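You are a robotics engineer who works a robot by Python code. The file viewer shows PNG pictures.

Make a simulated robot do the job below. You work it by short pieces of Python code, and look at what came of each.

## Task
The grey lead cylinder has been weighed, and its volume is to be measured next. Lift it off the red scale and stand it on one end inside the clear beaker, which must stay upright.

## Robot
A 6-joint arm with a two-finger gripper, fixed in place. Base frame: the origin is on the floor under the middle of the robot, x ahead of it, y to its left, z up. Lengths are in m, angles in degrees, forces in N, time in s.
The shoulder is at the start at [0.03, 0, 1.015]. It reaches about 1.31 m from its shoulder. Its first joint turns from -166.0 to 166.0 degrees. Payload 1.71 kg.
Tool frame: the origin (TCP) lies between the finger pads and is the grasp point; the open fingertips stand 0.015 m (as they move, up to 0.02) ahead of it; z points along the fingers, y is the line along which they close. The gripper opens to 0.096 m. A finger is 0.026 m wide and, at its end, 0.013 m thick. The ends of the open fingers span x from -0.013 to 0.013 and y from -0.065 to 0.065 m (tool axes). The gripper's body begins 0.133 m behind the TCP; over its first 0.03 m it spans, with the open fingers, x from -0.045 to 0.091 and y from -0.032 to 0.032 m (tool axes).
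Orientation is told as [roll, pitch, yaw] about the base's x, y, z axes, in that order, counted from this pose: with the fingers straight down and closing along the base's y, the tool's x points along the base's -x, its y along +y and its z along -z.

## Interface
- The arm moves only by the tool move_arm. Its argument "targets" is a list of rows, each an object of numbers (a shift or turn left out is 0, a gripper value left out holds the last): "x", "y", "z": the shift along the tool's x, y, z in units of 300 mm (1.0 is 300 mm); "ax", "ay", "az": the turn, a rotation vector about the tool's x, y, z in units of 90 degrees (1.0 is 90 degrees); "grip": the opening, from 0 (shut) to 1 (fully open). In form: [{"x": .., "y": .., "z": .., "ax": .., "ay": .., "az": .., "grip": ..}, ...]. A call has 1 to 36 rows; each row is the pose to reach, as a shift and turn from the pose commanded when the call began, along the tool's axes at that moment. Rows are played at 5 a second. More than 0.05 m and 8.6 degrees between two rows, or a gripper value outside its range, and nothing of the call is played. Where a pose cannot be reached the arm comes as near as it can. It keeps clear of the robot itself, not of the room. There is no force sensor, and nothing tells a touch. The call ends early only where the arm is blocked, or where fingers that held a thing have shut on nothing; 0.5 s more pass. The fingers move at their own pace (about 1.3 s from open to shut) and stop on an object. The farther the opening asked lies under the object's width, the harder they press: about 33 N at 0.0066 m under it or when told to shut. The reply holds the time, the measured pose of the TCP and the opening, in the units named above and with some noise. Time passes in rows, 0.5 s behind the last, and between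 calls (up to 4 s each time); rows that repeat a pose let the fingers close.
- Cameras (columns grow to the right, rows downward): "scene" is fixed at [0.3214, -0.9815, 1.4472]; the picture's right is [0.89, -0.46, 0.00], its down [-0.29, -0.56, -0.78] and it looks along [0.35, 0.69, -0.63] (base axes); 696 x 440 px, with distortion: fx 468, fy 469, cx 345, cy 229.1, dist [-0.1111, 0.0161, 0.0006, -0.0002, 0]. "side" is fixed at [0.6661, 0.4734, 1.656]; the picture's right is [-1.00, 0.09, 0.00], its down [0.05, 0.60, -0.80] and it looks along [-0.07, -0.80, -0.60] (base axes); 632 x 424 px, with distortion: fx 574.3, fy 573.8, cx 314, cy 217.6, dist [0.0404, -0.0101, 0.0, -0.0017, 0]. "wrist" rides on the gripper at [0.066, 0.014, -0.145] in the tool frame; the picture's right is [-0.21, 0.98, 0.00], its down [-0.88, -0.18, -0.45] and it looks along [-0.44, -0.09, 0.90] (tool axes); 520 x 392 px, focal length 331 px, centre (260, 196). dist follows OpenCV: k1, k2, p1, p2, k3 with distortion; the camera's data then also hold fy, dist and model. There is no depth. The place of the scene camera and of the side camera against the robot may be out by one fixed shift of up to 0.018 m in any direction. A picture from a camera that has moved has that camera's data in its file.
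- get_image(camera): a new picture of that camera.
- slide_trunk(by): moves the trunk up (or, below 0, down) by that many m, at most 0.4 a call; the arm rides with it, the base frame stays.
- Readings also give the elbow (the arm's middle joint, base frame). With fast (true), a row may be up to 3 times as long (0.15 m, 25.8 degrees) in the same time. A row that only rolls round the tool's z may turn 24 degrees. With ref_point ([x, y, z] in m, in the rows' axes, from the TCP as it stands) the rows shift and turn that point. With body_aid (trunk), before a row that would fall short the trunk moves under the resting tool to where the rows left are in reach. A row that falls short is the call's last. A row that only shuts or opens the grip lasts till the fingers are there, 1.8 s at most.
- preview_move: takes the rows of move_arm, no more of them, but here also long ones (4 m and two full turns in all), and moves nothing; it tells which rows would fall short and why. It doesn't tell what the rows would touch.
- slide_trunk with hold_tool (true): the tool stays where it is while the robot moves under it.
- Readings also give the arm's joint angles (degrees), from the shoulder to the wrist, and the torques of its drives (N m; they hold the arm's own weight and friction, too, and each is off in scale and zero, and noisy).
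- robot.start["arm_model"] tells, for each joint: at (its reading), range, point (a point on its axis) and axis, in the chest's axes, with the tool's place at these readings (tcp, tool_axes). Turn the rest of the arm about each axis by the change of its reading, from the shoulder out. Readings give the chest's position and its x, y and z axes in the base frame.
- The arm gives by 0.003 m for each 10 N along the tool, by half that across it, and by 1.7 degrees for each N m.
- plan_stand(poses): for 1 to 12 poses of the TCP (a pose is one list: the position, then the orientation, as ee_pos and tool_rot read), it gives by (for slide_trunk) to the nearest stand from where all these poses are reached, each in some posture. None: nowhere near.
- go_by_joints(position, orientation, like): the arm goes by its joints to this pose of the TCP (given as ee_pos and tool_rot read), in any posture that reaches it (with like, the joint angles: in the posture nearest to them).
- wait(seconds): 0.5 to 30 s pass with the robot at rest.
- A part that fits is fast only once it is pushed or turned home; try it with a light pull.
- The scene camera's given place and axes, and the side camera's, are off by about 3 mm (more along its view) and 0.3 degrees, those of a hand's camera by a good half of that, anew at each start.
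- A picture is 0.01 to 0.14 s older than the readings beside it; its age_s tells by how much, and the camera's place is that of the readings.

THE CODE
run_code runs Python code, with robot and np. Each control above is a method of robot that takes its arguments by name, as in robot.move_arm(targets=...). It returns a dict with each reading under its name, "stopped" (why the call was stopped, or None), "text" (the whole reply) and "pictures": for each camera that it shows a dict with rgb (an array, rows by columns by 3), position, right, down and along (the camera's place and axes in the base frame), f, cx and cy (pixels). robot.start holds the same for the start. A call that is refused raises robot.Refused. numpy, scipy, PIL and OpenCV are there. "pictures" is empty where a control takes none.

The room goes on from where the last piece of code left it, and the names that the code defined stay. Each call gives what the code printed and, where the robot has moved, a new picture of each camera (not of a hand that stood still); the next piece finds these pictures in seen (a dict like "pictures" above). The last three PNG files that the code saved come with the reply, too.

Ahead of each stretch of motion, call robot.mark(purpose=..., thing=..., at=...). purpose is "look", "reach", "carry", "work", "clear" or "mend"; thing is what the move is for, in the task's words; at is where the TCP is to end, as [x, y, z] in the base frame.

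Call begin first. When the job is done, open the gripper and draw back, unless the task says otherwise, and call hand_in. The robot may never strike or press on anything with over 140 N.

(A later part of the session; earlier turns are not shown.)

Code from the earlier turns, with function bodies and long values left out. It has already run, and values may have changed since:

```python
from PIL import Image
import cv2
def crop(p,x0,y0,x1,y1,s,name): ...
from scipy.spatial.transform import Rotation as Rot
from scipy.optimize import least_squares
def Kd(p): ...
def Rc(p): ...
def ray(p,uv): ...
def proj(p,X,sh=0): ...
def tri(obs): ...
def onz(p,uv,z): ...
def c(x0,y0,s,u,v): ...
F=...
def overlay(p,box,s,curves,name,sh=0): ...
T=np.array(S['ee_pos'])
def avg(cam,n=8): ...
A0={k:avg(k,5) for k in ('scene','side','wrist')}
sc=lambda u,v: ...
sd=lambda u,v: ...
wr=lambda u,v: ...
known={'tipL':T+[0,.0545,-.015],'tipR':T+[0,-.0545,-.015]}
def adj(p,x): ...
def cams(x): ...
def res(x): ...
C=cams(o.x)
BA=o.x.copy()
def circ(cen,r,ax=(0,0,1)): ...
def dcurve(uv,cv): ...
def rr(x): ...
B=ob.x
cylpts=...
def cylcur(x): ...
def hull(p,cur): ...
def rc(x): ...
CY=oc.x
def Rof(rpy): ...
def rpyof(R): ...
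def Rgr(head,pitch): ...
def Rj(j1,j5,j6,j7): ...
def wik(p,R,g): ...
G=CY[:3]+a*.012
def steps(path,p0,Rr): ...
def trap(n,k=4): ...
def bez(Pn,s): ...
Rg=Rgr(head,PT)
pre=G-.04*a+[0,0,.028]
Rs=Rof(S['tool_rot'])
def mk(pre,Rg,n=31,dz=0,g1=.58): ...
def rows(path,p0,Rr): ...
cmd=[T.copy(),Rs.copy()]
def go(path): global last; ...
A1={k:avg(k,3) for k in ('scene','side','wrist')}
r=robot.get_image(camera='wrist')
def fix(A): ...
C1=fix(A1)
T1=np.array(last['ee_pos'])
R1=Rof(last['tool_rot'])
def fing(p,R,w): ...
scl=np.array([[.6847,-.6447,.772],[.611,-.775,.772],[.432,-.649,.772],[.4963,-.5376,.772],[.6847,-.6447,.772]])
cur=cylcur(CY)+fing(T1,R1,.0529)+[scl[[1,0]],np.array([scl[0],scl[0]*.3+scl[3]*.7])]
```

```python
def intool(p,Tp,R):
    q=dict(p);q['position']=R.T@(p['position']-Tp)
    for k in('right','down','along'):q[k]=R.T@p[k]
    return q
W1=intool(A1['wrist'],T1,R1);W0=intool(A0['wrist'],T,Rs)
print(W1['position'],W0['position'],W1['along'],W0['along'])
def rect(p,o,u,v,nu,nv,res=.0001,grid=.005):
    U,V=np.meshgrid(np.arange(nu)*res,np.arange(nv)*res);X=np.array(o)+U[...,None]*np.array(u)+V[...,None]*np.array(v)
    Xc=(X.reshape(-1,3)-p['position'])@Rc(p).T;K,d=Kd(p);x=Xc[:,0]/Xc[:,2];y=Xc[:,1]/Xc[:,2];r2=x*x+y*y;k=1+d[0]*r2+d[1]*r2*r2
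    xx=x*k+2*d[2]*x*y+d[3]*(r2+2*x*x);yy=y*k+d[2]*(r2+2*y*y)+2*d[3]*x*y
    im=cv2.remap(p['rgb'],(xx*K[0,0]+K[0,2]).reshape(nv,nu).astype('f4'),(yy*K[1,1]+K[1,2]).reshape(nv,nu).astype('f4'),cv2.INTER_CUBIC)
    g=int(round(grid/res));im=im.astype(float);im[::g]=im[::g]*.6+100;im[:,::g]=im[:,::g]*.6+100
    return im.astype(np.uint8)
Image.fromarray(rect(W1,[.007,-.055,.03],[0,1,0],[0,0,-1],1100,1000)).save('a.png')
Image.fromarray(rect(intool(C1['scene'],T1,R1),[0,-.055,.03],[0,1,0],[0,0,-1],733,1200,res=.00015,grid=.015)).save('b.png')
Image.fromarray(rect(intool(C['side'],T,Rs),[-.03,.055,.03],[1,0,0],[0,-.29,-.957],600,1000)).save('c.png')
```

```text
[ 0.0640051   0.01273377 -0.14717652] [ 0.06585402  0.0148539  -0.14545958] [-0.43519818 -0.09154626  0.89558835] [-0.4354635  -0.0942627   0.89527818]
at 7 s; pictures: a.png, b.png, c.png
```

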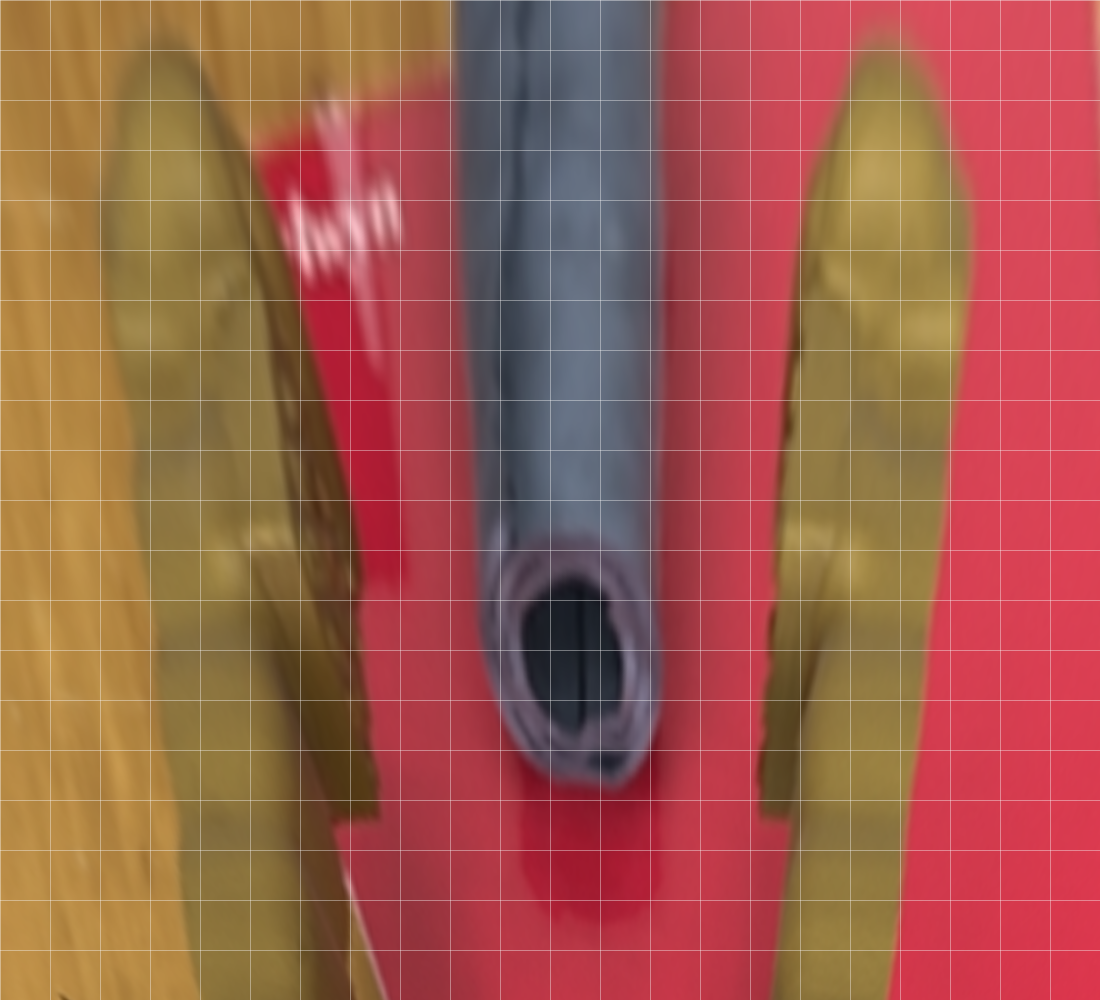

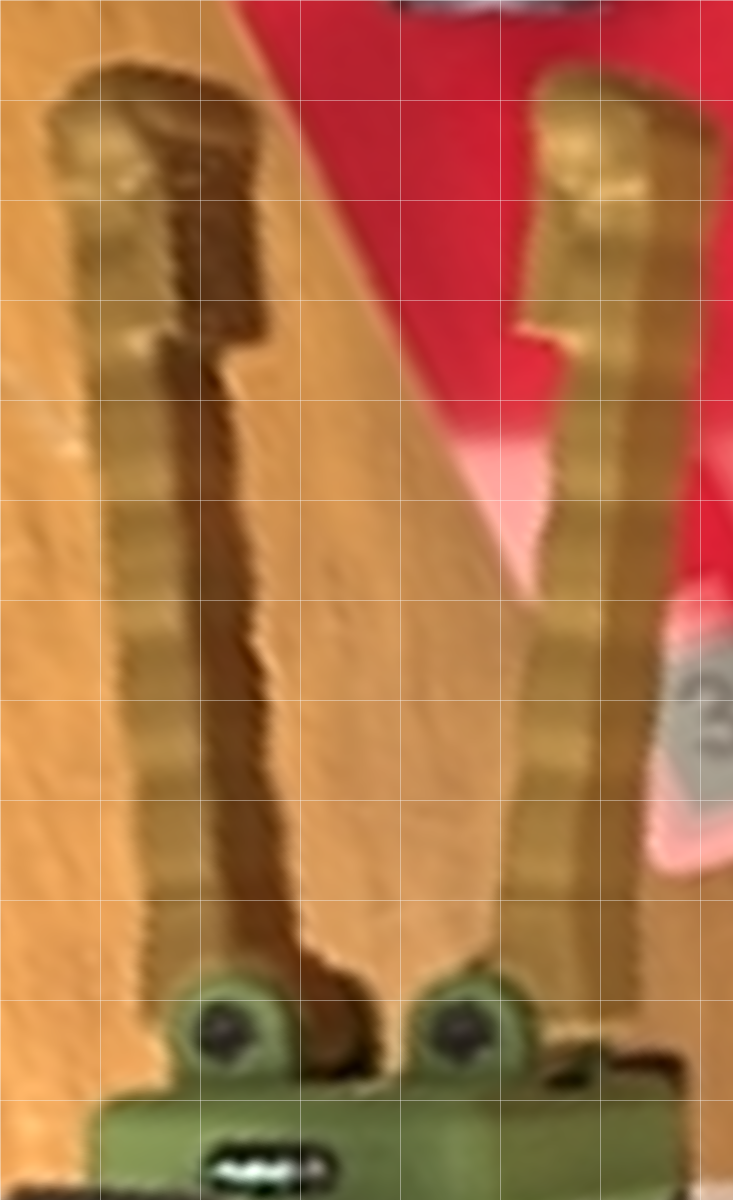

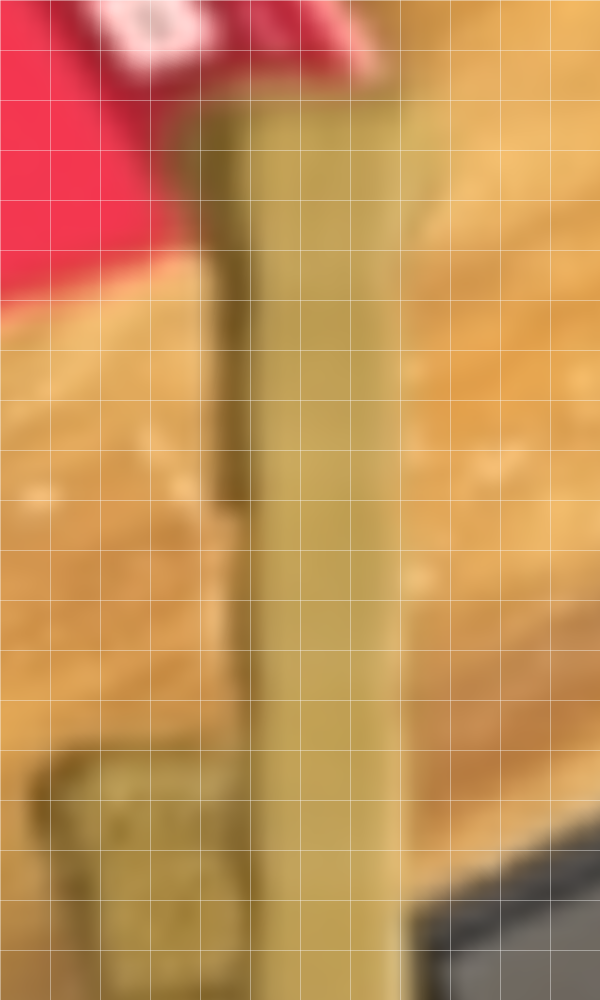

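```python
camp=np.array([.066,.014,-.145]);camR=(Rc(W0)+Rc(W1))/2;u_,_,v_=np.linalg.svd(camR);camR=u_@v_
def tcp_from(p):
    R=Rc(p).T@camR;return p['position']-R@camp,R
Tn,Rn=tcp_from(A1['wrist']);print(Tn,Tn-cmd[0],Rot.from_matrix(Rn@cmd[1].T).as_rotvec(degrees=True),tcp_from(A0['wrist'])[0]-T)
w1=lambda u,v:c(150,100,5,u,v)
F['cylend_near']['w1']=w1(572,515)
F['scale3']=dict(w1=w1(988,102),side=c(250,180,7,284,165))
F['t7']=dict(w1=np.array([101.5,288.]),scene=c(260,280,6,873,335),side=c(250,180,7,257,541),wrist=c(0,60,5,605,660))
print(tri([(A1['wrist'],F['t7']['w1'])]+[(C[n],F['t7'][n]) for n in C]))
names=list(F)
def cams2(x):
    Cc=cams(x);Cc['w1']=adj(A1['wrist'],x[22:28]);return Cc
def res2(x):
    Cc=cams2(x); X=x[28:].reshape(-1,3); r=[]
    for k,Xi in zip(names,X):
        for n,uv in F[k].items(): r+=list((proj(Cc[n],Xi)[0]-uv)/.5)
        if k in known: r+=list((Xi-known[k])/.0015)
        if k[0]=='t' and k[1].isdigit(): r.append((Xi[2]-x[21])/.0007)
    r+=list(x[0:3]/.003)+list(x[6:9]/.003)+list(x[3:6]/.004)+list(x[9:12]/.004)+list(x[12:15]/.001)+list(x[15:18]/.003)+list(x[18:21]/.01)+list(x[22:25]/.001)+list(x[25:28]/.003)
    return np.array(r)
Cc=dict(C,w1=A1['wrist'])
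X0=np.array([tri([(Cc[n],uv) for n,uv in F[k].items()])[0] for k in names])
o=least_squares(res2,np.r_[BA[:22],np.zeros(6),X0.ravel()],x_scale=.003);print(o.cost,np.round(o.x[:28],4))
for k,X in zip(names,o.x[28:].reshape(-1,3)): print(k,np.round(X,4))
BA=o.x.copy();C=cams2(BA);zt=BA[21]
cylpts['w1']=[w1(*u) for u in [(450,205),(475,150),(540,119),(600,125),(640,170),(660,300),(680,450),(692,520),(660,575),(590,598),(520,598),(470,560),(456,510),(457,350)]]
oc=least_squares(rc,CY,x_scale=[.001]*3+[.02,.001,.001]);print(oc.x,np.degrees(oc.x[3]),np.round(oc.fun,1));CY=oc.x
ob=least_squares(rr,B,x_scale=.001);B=ob.x;print(B)
overlay(C['w1'],(200,110,330,240),7,cylcur(CY),'a.png')
```

```text
[ 0.57411956 -0.62674853  0.82240081] [-0.00024952  0.00115455  0.00290081] [-0.69559529  1.72348985  0.59033317] [0.00016317 0.00063775 0.0004888 ]
(array([ 0.6350707 , -0.55894347,  0.77693589]), [array([17.7, -8.7]), array([-8.3,  1.1]), array([-1.6, -1.9]), array([6.5, 6.1])])
384.6266141133265 [ 3.20e-03  8.30e-03 -1.80e-03  2.65e-02 -9.10e-03  2.20e-03 -4.30e-03
 -9.10e-03  2.00e-04 -5.40e-03 -1.18e-02 -6.20e-03  1.00e-04  1.90e-03
  1.20e-03  3.70e-03 -5.00e-03 -2.50e-03 -1.29e-02 -8.80e-03 -1.72e-02
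  7.77e-01  2.70e-03 -4.00e-03 -2.90e-03 -7.50e-03  1.40e-03 -3.30e-03]
scalecorner [ 0.6792 -0.6356  0.7832]
cylend_near [ 0.5895 -0.6426  0.7947]
rim [ 0.713  -0.3366  0.863 ]
servo [ 0.6508 -0.4307  0.7829]
t1 [ 0.8892 -0.3989  0.7759]
t2 [ 0.9181 -0.3704  0.7764]
t3 [ 0.9373 -0.4506  0.7762]
t4 [ 0.8987 -0.5057  0.7758]
t5 [ 0.7782 -0.4601  0.7756]
scale2 [ 0.496  -0.5308  0.781 ]
tipL [ 0.5145 -0.2664  1.0794]
tipR [ 0.514  -0.3762  1.078 ]
scale3 [ 0.6056 -0.7639  0.7815]
t7 [ 0.6322 -0.5553  0.7817]
[ 0.58972582 -0.64328797  0.79345545 -0.79986598  0.07196623  0.01381288] -45.82894471083717 [-1.9 -1.7 -1.1 -0.9  0.6  1.5  0.5  1.1  1.7 -1.4 -1.7 -0.2 -0.9 -0.4
  0.2  0.2  0.2 -0.1  0.2  0.4  0.4  2.   0.2 -0.1 -3.  -2.9 -2.5 -3.4
 -2.9 -1.4  0.1  2.   2.1  0.7  2.   1.4 -0.8 -2.  -1.4 -0.2 -0.8 -0.6
  1.2  0.5  1.5  1.5  1.9]
[ 0.71284553 -0.33688358  0.86389163  0.03405209]
at 7 s; pictures: a.png
```

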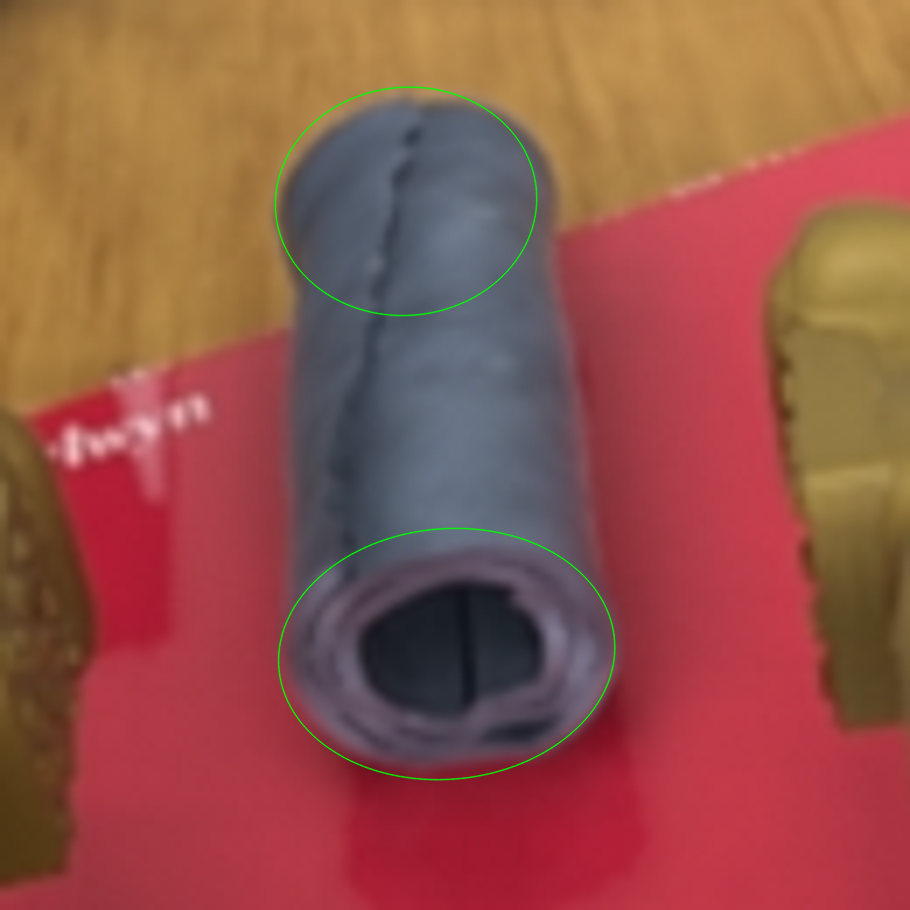

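```python
f=F.pop('t7');F['t7']=dict(w1=f['w1'],scene=f['scene']);F['t8']=dict(side=f['side'],wrist=f['wrist'])
names=list(F)
X0=np.array([tri([(Cc[n],uv) for n,uv in F[k].items()])[0] for k in names])
for k in('t7','t8'):print(tri([(Cc[n],uv) for n,uv in F[k].items()]))
o=least_squares(res2,np.r_[np.zeros(21),.756,np.zeros(6),X0.ravel()],x_scale=.003);print(o.cost,np.round(o.x[:28],4))
for k,X in zip(names,o.x[28:].reshape(-1,3)): print(k,np.round(X,4))
BA=o.x.copy();C=cams2(BA);zt=BA[21]
oc=least_squares(rc,CY,x_scale=[.001]*3+[.02,.001,.001]);print(oc.x,np.degrees(oc.x[3]),np.round(oc.fun,1));CY=oc.x
ob=least_squares(rr,B,x_scale=.001);B=ob.x;print(B)
overlay(C['w1'],(200,110,330,240),7,cylcur(CY),'a.png')
```

```text
(array([ 0.66068913, -0.55013766,  0.75592152]), [array([1.1, 0.3]), array([ 0.1, -0.4])])
(array([ 0.63109568, -0.57658992,  0.75567491]), [array([0., 0.]), array([-0.,  0.])])
6.605644093981919 [ 1.200e-03  3.000e-04 -7.000e-04  3.000e-04  2.000e-04 -2.300e-03
 -1.900e-03 -1.000e-04  7.000e-04 -1.000e-03 -2.000e-03 -2.000e-04
  5.000e-04  3.000e-04 -2.000e-04  2.300e-03 -7.000e-04  1.800e-03
 -7.200e-03  2.800e-03  2.000e-04  7.569e-01 -7.000e-04 -6.000e-04
  3.000e-04 -3.000e-04  2.000e-04 -1.200e-03]
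scalecorner [ 0.6855 -0.6431  0.7725]
cylend_near [ 0.5951 -0.6468  0.7865]
rim [ 0.7201 -0.3387  0.85  ]
servo [ 0.6557 -0.4352  0.7701]
t1 [ 0.9027 -0.4024  0.7566]
t2 [ 0.9325 -0.373   0.7568]
t3 [ 0.9526 -0.4552  0.7569]
t4 [ 0.913  -0.5116  0.757 ]
t5 [ 0.7885 -0.4653  0.7572]
scale2 [ 0.4972 -0.5364  0.7723]
tipL [ 0.5174 -0.2687  1.0763]
tipR [ 0.5175 -0.3784  1.0766]
scale3 [ 0.6111 -0.7733  0.7737]
t7 [ 0.66   -0.5506  0.757 ]
t8 [ 0.6317 -0.5745  0.7569]
[ 0.5946594  -0.64640737  0.78629546 -0.80858063  0.07518297  0.01468586] -46.32825737169678 [ 0.1 -0.1  0.3  0.4 -0.4  0.4 -0.1  0.3  0.7  0.6  0.3  0.3 -0.1  0.4
  0.7  0.5  0.3 -0.2  0.3  0.3  0.  -0.4 -0.7  0.1  0.2  0.3  0.4 -0.3
 -0.2  0.4 -0.5 -0.1 -0.3 -1.2  0.   0.5 -0.6 -0.5 -0.1  0.7 -0.1 -0.5
  0.6 -0.6  0.1  0.1  0.2]
[ 0.71972267 -0.33872368  0.85122344  0.03489764]
at 7 s; pictures: a.png
```

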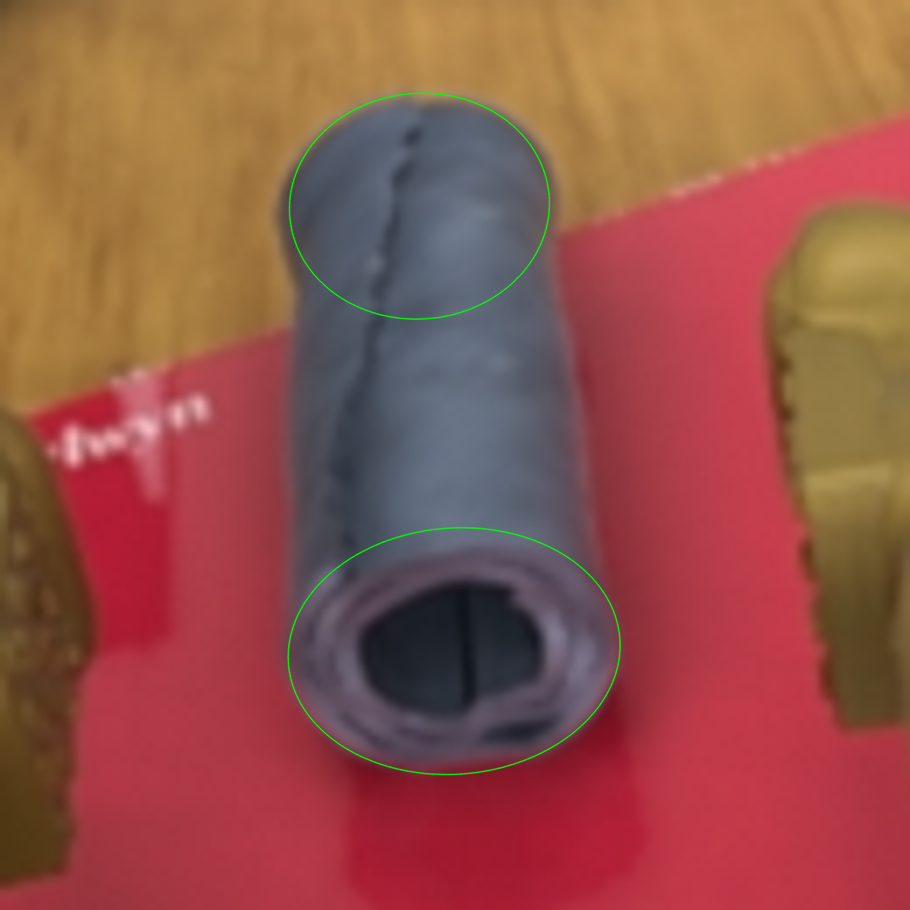

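```python
head=np.degrees(CY[3]);a=np.array([np.cos(CY[3]),np.sin(CY[3]),0])
G=CY[:3]+a*.012+[.0005,.0005,0];G[2]=.792
Rg=Rgr(head,13.5)
from scipy.spatial.transform import Slerp
def slerp(Ra,Rb,s): return Ra@Rot.from_rotvec(s*Rot.from_matrix(Ra.T@Rb).as_rotvec()).as_matrix()
path=[(bez([cmd[0],G-.012*a+[0,0,.016],G],s),slerp(cmd[1],Rg,s),.54) for s in trap(6,2)]
print(robot.preview_move(targets=rows(path,*cmd))['text'])
robot.mark(purpose='reach',thing='grey lead cylinder',at=[float(v) for v in G])
go(path)
```

```text
every row is in reach
steps (np.float64(0.010945284938580041), np.float64(0.10030588903244878))
time: 9.1
ee_pos: [0.6033, -0.6557, 0.7963]
tool_rot: [6.7, 75.6, 140.7]
gripper_width: 0.0529
joint angles: [50.9, 53.7, 0.0, 165.5, 19.2, 14.5, 159.2]
joint torques: [-0.67, -28.87, 1.35, -10.44, 0.22, -1.41, 0.17]
elbow: [0.284, -0.3149, 1.309]
joints allow a turn about the tool's z of: [10.0, -330.0]
trunk travel left (down, up): [-0.182, 0.208]
chest position: [0.0167, -0.0006, 1.0147]
chest axes: [[0.9999, 0.0001, -0.0157], [-0.0001, 1.0, 0.0001], [0.0157, -0.0001, 0.9999]] None
err [-0.0001 -0.0011  0.0043] [-0.57  1.76  0.53]
at 9 s; pictures: scene, wrist, side
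```

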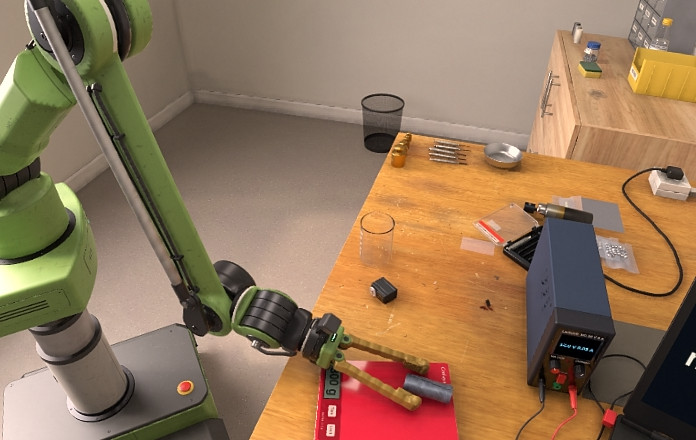

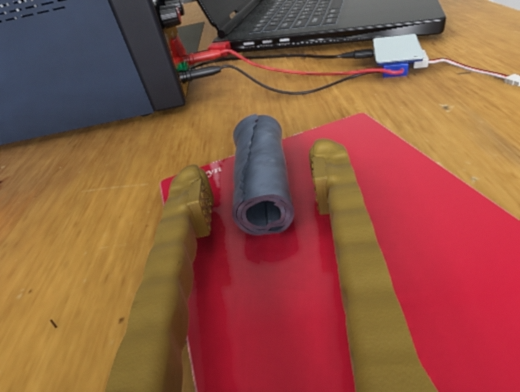

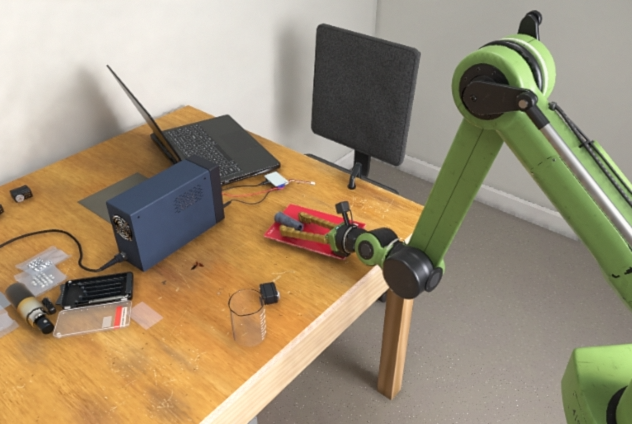

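```python
A2={k:avg(k,3) for k in ('scene','side','wrist')};C2=fix(A2)
Tn,Rn=tcp_from(A2['wrist']);print(Tn,Tn-cmd[0],Rot.from_matrix(Rn@cmd[1].T).as_rotvec(degrees=True))
cur=cylcur(CY)+fing(Tn,Rn,.0529)
overlay(C2['wrist'],(150,100,390,260),5,cur,'a.png')
overlay(C2['scene'],(260,290,470,440),6,cur,'b.png')
overlay(C2['side'],(250,180,420,290),7,cur,'c.png')
```

```text
[ 0.60192343 -0.65573761  0.79523585] [-0.00152228 -0.00115055  0.00323585] [-0.63482981  1.76099022  0.4373343 ]
at 9 s; pictures: a.png, b.png, c.png
```

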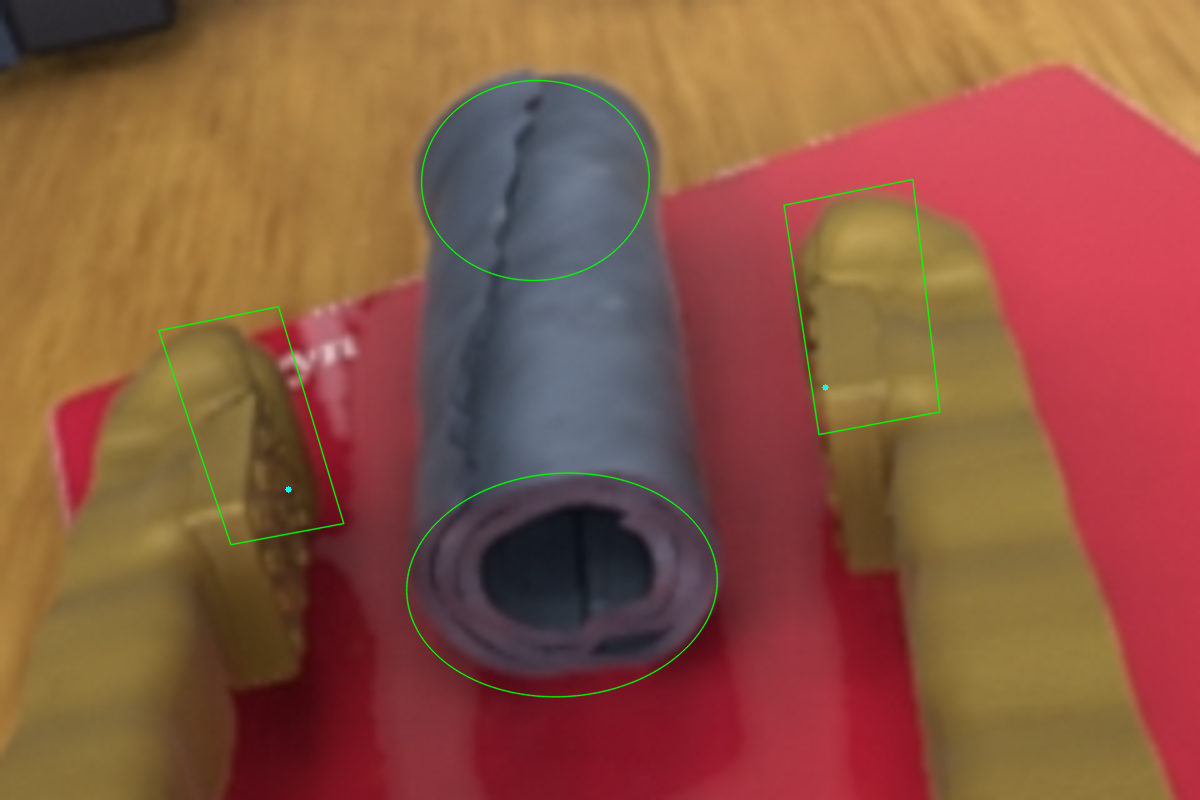

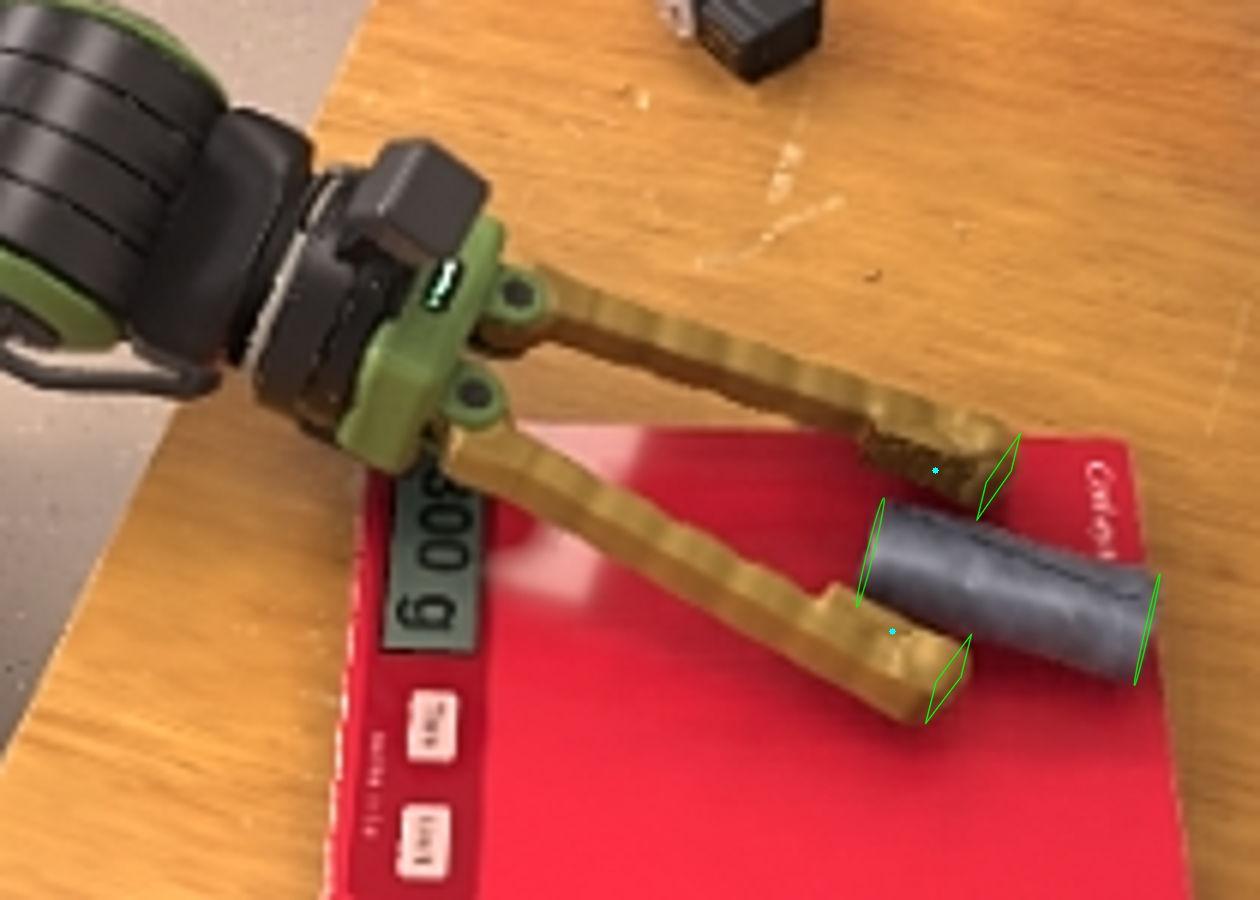

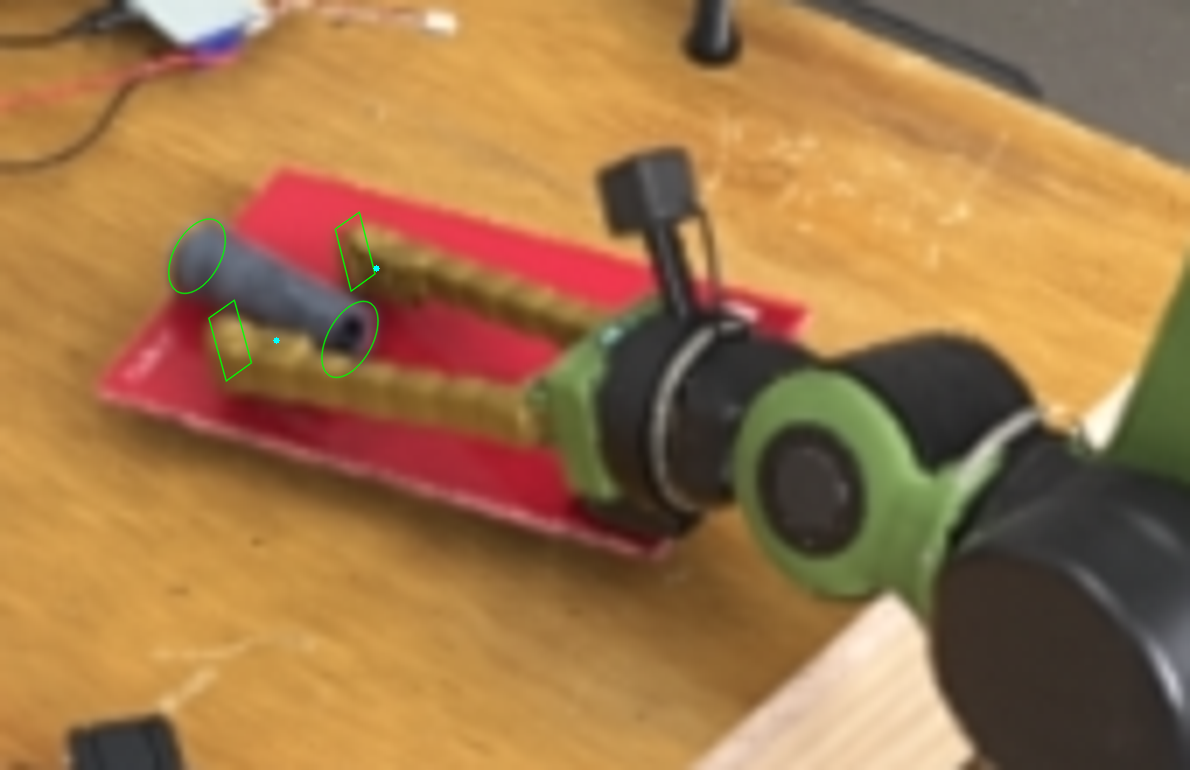

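```python
cmd[0]=(Tn+np.array(last['ee_pos']))/2;cmd[1]=Rn
G2=cmd[0].copy();G2[2]=.7917
p0,Ra=cmd[0].copy(),cmd[1].copy()
path=[(p0+(G2-p0)*.5,slerp(Ra,Rg,.5),.50),(G2,Rg,.44),(G2,Rg,0.)]
robot.mark(purpose='reach',thing='grey lead cylinder',at=[float(v) for v in G2])
go(path)
```

```text
steps (np.float64(0.002033963339299838), np.float64(0.9611655359802337))
time: 10.7
ee_pos: [0.6026, -0.6539, 0.7929]
tool_rot: [0.2, 77.1, 134.0]
gripper_width: 0.0283
joint angles: [50.8, 54.7, 0.0, 166.4, 20.4, 13.2, 159.7]
joint torques: [0.48, -27.59, 1.32, -9.61, -0.05, -0.21, 0.3]
elbow: [0.2858, -0.3104, 1.3059]
joints allow a turn about the tool's z of: [10.0, -340.0]
trunk travel left (down, up): [-0.182, 0.208]
chest position: [0.0166, -0.0004, 1.0147]
chest axes: [[0.9999, 0.0001, -0.0156], [-0.0001, 1.0, -0.0001], [0.0156, 0.0001, 0.9999]] None
err [-0.      0.0018  0.0012] [-0.46 -0.38  0.13]
at 11 s; pictures: scene, wrist, side
```

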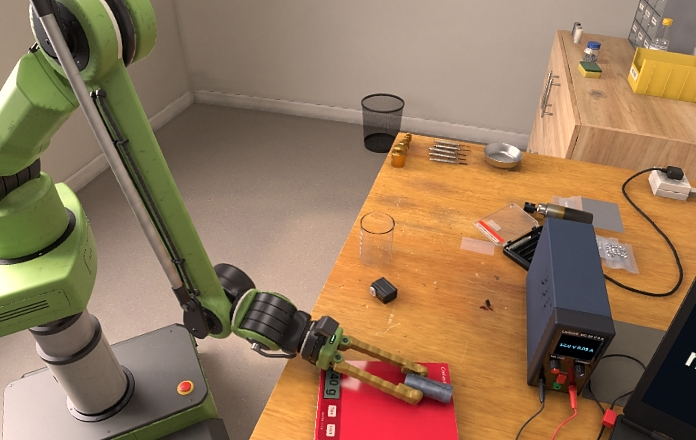

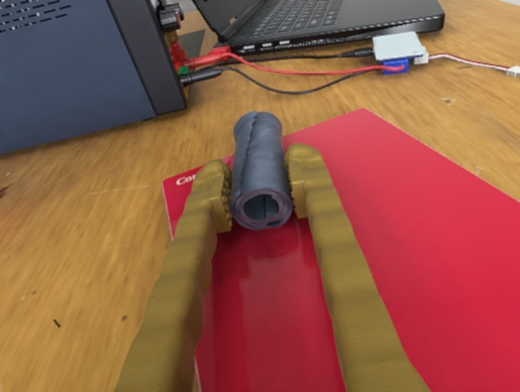

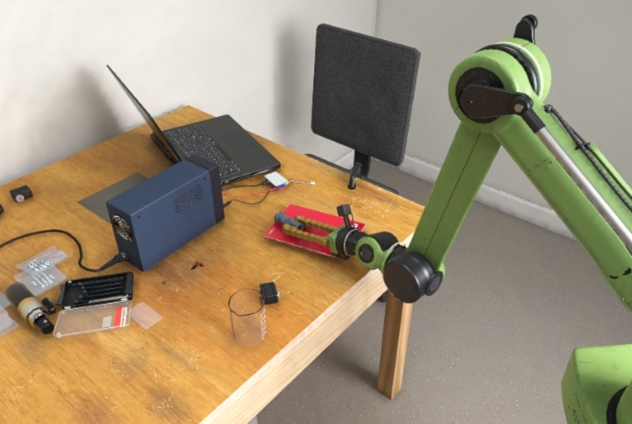

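```python
A3={k:avg(k,3) for k in ('scene','side','wrist')};C3=fix(A3)
Tn,Rn=tcp_from(A3['wrist']);print(Tn,rpyof(Rn))
Tg=(Tn+np.array(last['ee_pos']))/2;Rgm=Rn
cn=Rgm.T@(CY[:3]-Tg);ca=Rgm.T@a;print(cn,ca)
cur=cylcur(CY)+fing(Tn,Rn,.0283)
overlay(C3['wrist'],(150,100,390,260),5,cur,'a.png')
overlay(C3['scene'],(260,290,470,440),6,cur,'b.png')
HB=-10
above=np.array([B[0],B[1],.938])-.002*np.array([np.cos(np.radians(HB)),np.sin(np.radians(HB)),0])
p0=cmd[0].copy();path=[];g=[20,13,160]
for s in trap(24,5):
    p=bez([p0,p0+[0,0,.16],above+[-.01,-.03,.09],above],s)
    u=np.clip((s-.03)/.92,0,1);u=.5*u+.5*u*u*(3-2*u)
    R=Rgr(head+(HB-head)*u,13.5+(101-13.5)*u);path.append((p,R,0.))
    q,w=wik(p,R,g);g=q[1:];print(np.round(p,3),np.round(q),np.round(p+R@(cn+ca*CY[4]),3))
print(steps(path,*cmd),robot.preview_move(targets=rows(path,*cmd))['text'])
```

```text
[ 0.60329723 -0.65337482  0.79241343] [8.72214272e-02 7.71107014e+01 1.33797037e+02]
[-0.00864481  0.00099327 -0.00925909] [2.23067518e-01 7.02862323e-04 9.74802743e-01]
[ 0.603 -0.656  0.796] [ 50.  14.  13. 165.] [ 0.646 -0.703  0.789]
[ 0.603 -0.655  0.806] [ 50.  14.  13. 165.] [ 0.646 -0.702  0.799]
[ 0.604 -0.653  0.82 ] [ 50.  15.  15. 164.] [ 0.648 -0.699  0.811]
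[ 0.606 -0.648  0.837] [ 50.  16.  18. 163.] [ 0.65  -0.693  0.826]
[ 0.609 -0.638  0.858] [ 50.  16.  21. 163.] [ 0.654 -0.682  0.842]
[ 0.614 -0.626  0.877] [ 49.  16.  26. 163.] [ 0.659 -0.667  0.857]
[ 0.619 -0.61   0.895] [ 48.  15.  31. 163.] [ 0.664 -0.649  0.869]
[ 0.626 -0.593  0.911] [ 47.  14.  36. 163.] [ 0.67  -0.628  0.88 ]
[ 0.633 -0.573  0.925] [ 46.  13.  41. 163.] [ 0.676 -0.605  0.89 ]
[ 0.64  -0.553  0.938] [ 45.  11.  47. 164.] [ 0.682 -0.58   0.897]
[ 0.648 -0.531  0.949] [ 43.  10.  53. 164.] [ 0.687 -0.555  0.903]
[ 0.656 -0.508  0.959] [ 41.   8.  59. 164.] [ 0.692 -0.528  0.908]
[ 0.665 -0.486  0.966] [ 39.   7.  64. 164.] [ 0.696 -0.501  0.912]
[ 0.673 -0.463  0.971] [ 37.   5.  70. 165.] [ 0.7   -0.475  0.914]
[ 0.681 -0.441  0.975] [ 35.   4.  76. 165.] [ 0.703 -0.45   0.915]
[ 0.688 -0.42   0.976] [ 33.   2.  81. 165.] [ 0.705 -0.427  0.914]
[ 0.696 -0.401  0.976] [ 31.   1.  86. 165.] [ 0.707 -0.405  0.912]
[ 0.702 -0.383  0.973] [ 30.  -0.  90. 165.] [ 0.709 -0.386  0.909]
[ 0.708 -0.367  0.968] [ 28.  -1.  94. 164.] [ 0.71  -0.369  0.903]
[ 0.712 -0.355  0.96 ] [ 27.  -2.  97. 164.] [ 0.711 -0.355  0.896]
[ 0.715 -0.346  0.952] [ 26.  -3.  99. 164.] [ 0.711 -0.347  0.888]
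[ 0.717 -0.342  0.946] [ 25.  -3. 100. 164.] [ 0.712 -0.342  0.881]
[ 0.717 -0.339  0.941] [ 25.  -3. 100. 164.] [ 0.713 -0.34   0.876]
[ 0.718 -0.338  0.938] [ 25.  -3. 100. 164.] [ 0.713 -0.339  0.874]
(np.float64(0.02577659467187781), np.float64(6.427926319213393)) every row is in reach
at 11 s; pictures: scene, wrist, side, a.png, b.png
```

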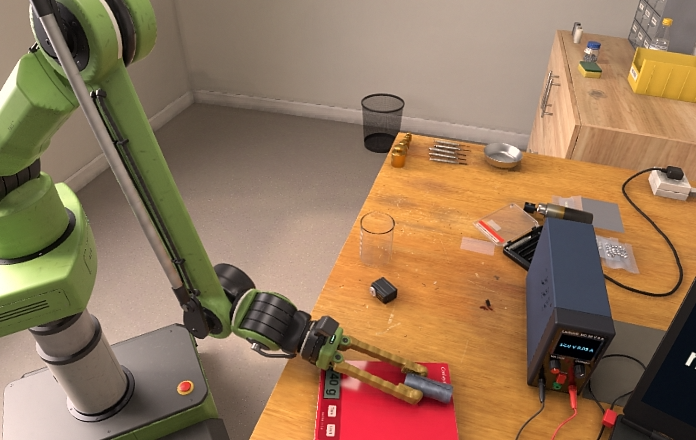

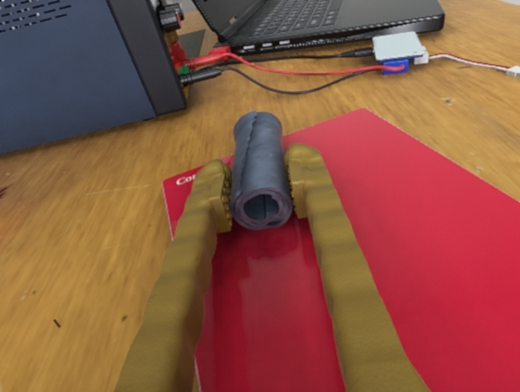

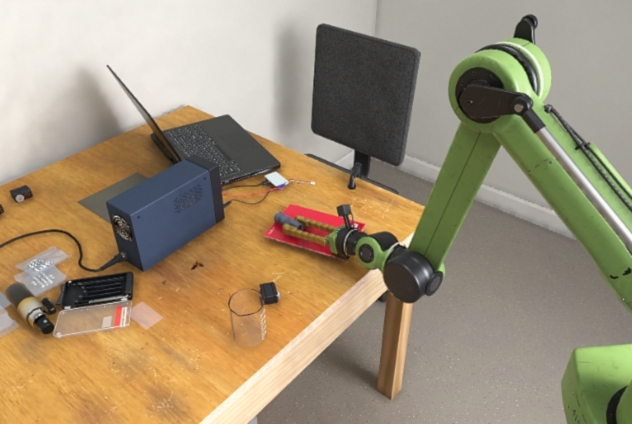

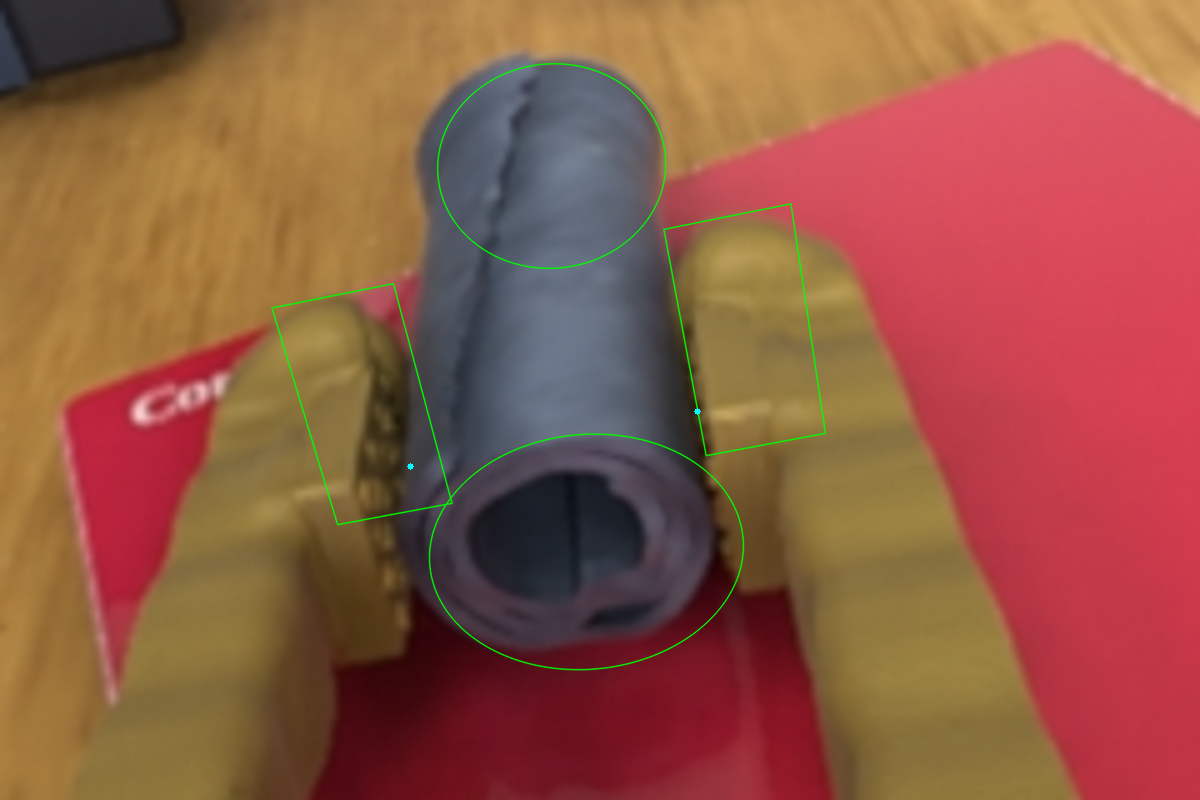

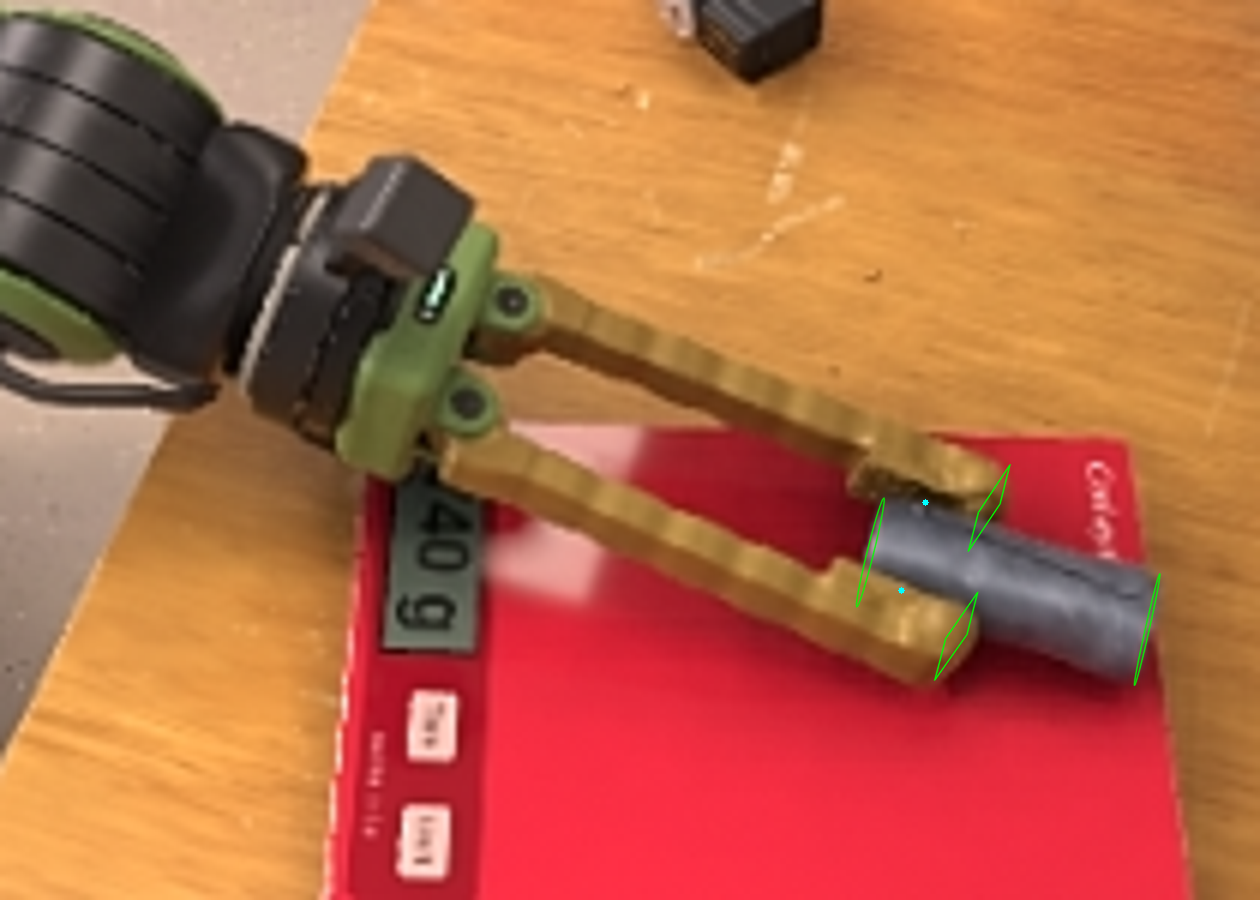

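```python
robot.mark(purpose='carry',thing='grey lead cylinder',at=[float(above[0]),float(above[1]),.822])
carry=path
go(carry[:3])
A4={k:avg(k,2) for k in ('scene','side','wrist')}
crop(A4['wrist'],150,100,390,260,5,'a.png')
```

```text
steps (np.float64(0.01390958996930475), np.float64(1.6925212243596885))
time: 11.8
ee_pos: [0.603, -0.6547, 0.8194]
tool_rot: [0.0, 75.1, 134.1]
gripper_width: 0.0283
joint angles: [51.0, 50.4, 0.0, 163.3, 20.0, 15.1, 160.0]
joint torques: [-0.79, -29.24, 2.15, -9.97, 0.06, -2.37, 0.4]
elbow: [0.2728, -0.2999, 1.3329]
joints allow a turn about the tool's z of: [10.0, -330.0]
trunk travel left (down, up): [-0.182, 0.208]
chest position: [0.0169, -0.001, 1.0147]
chest axes: [[0.9999, 0.0001, -0.0159], [-0.0001, 1.0, 0.0006], [0.0159, -0.0006, 0.9999]] None
err [-0.0007 -0.002  -0.0002] [-0.12 -0.11 -0.22]
at 12 s; pictures: scene, wrist, side, a.png
```

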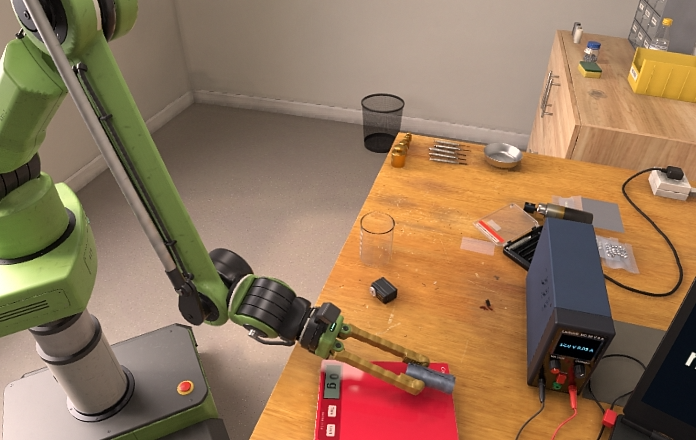

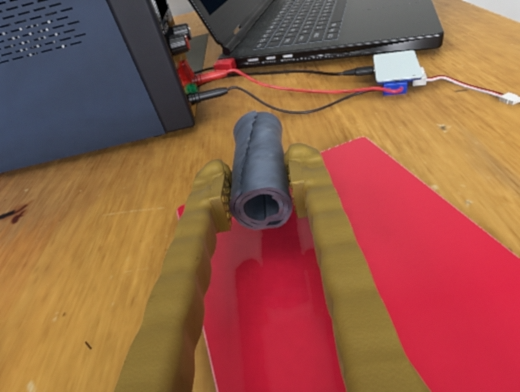

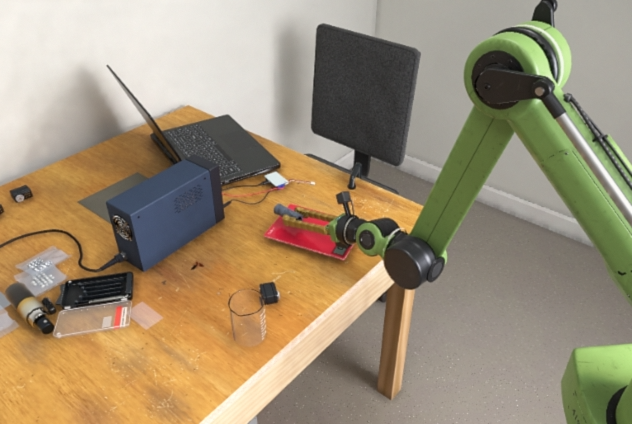

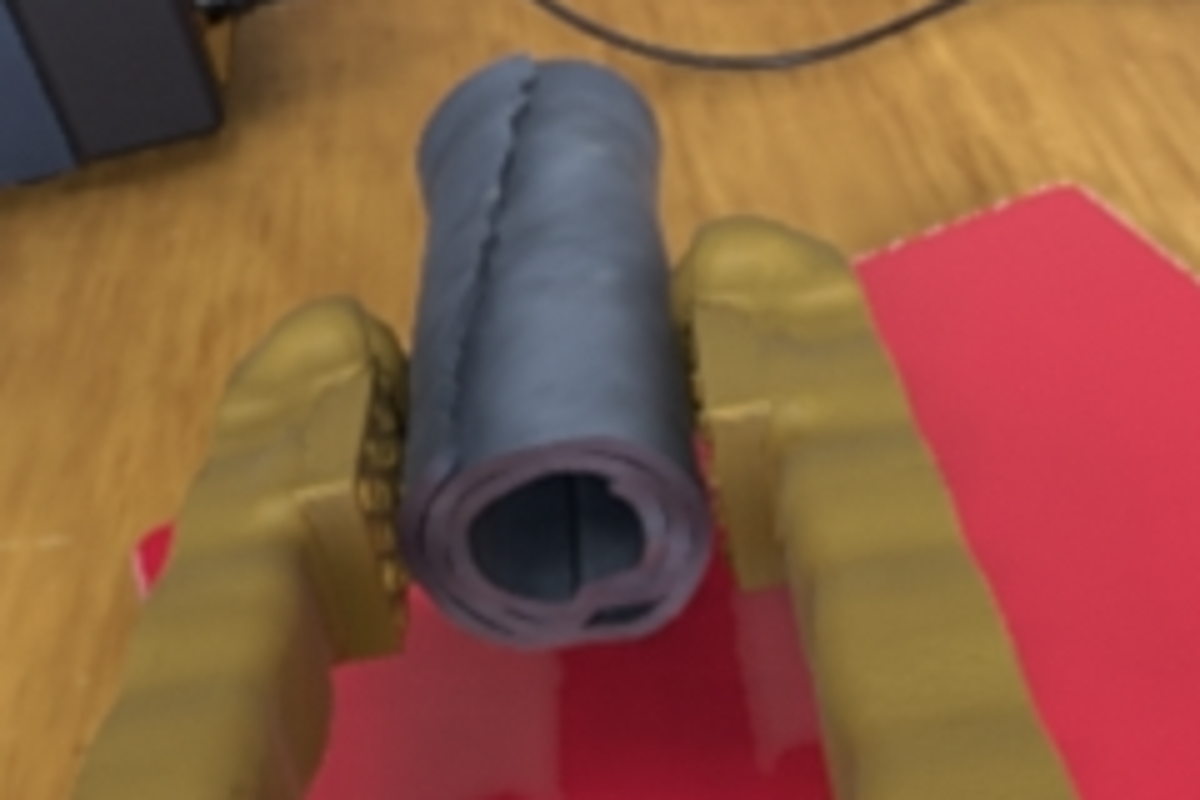

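```python
go(carry[3:])
```

```text
steps (np.float64(0.02577659467187781), np.float64(6.427926319213393))
time: 16.9
ee_pos: [0.7182, -0.3377, 0.9369]
tool_rot: [-0.1, -10.7, 170.3]
gripper_width: 0.0283
joint angles: [25.8, 35.6, 0.0, 119.0, -2.6, 99.5, 163.8]
joint torques: [-0.87, -29.78, 1.36, -24.1, -0.07, 0.46, 0.22]
elbow: [0.2926, -0.1242, 1.4217]
joints allow a turn about the tool's z of: [0.0, -330.0]
trunk travel left (down, up): [-0.182, 0.208]
chest position: [0.0171, -0.0006, 1.0147]
chest axes: [[0.9999, 0.0, -0.016], [0.0, 1.0, 0.0001], [0.016, -0.0001, 0.9999]] None
err [ 0.0004  0.0007 -0.0011] [ 0.05 -0.31  0.28]
at 17 s; pictures: scene, wrist, side
```

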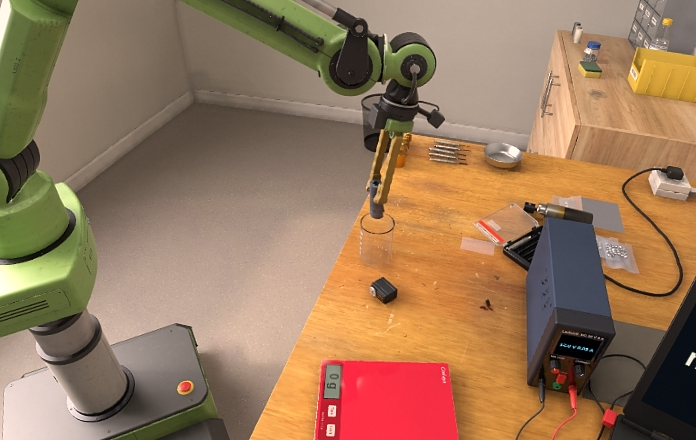

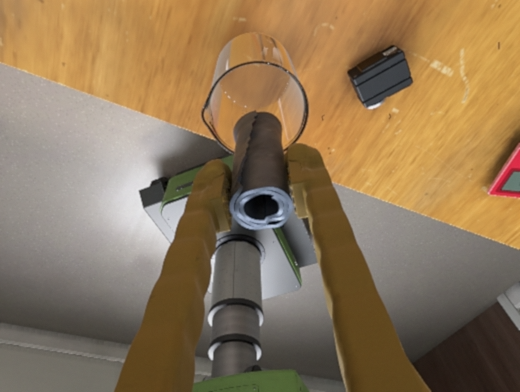

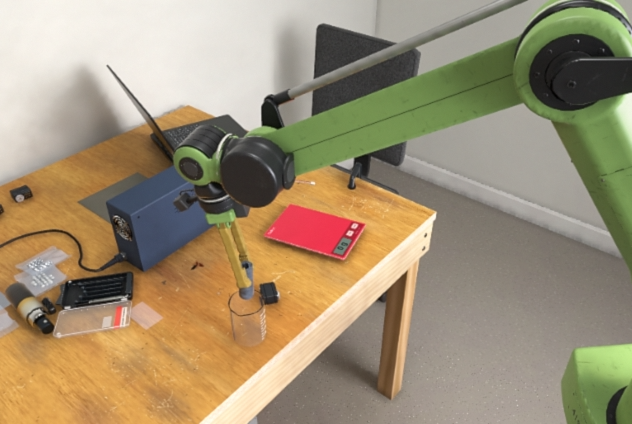

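```python
A5={k:avg(k,4) for k in ('scene','side','wrist')};C5=fix(A5)
Tn,Rn=tcp_from(A5['wrist']);print(Tn,rpyof(Rn))
cn[1]=0;cn[0]=-.0075
def held(Tp,R): return [circ(Tp+R@cn,CY[5],R@ca),circ(Tp+R@(cn+ca*CY[4]),CY[5],R@ca)]
cur=[circ(B[:3],B[3]),circ([B[0],B[1],zt],B[3]-.001)]+held(Tn,Rn)
overlay(C5['wrist'],(170,20,350,200),6,cur,'a.png')
overlay(C5['scene'],(335,160,425,280),8,cur+fing(Tn,Rn,.0283),'b.png')
overlay(C5['side'],(200,240,300,360),8,cur+fing(Tn,Rn,.0283),'c.png')
```

```text
[ 0.71625989 -0.33644676  0.93787541] [ 1.21197064e-02 -1.07019799e+01  1.70157005e+02]
at 17 s; pictures: a.png, b.png, c.png
```

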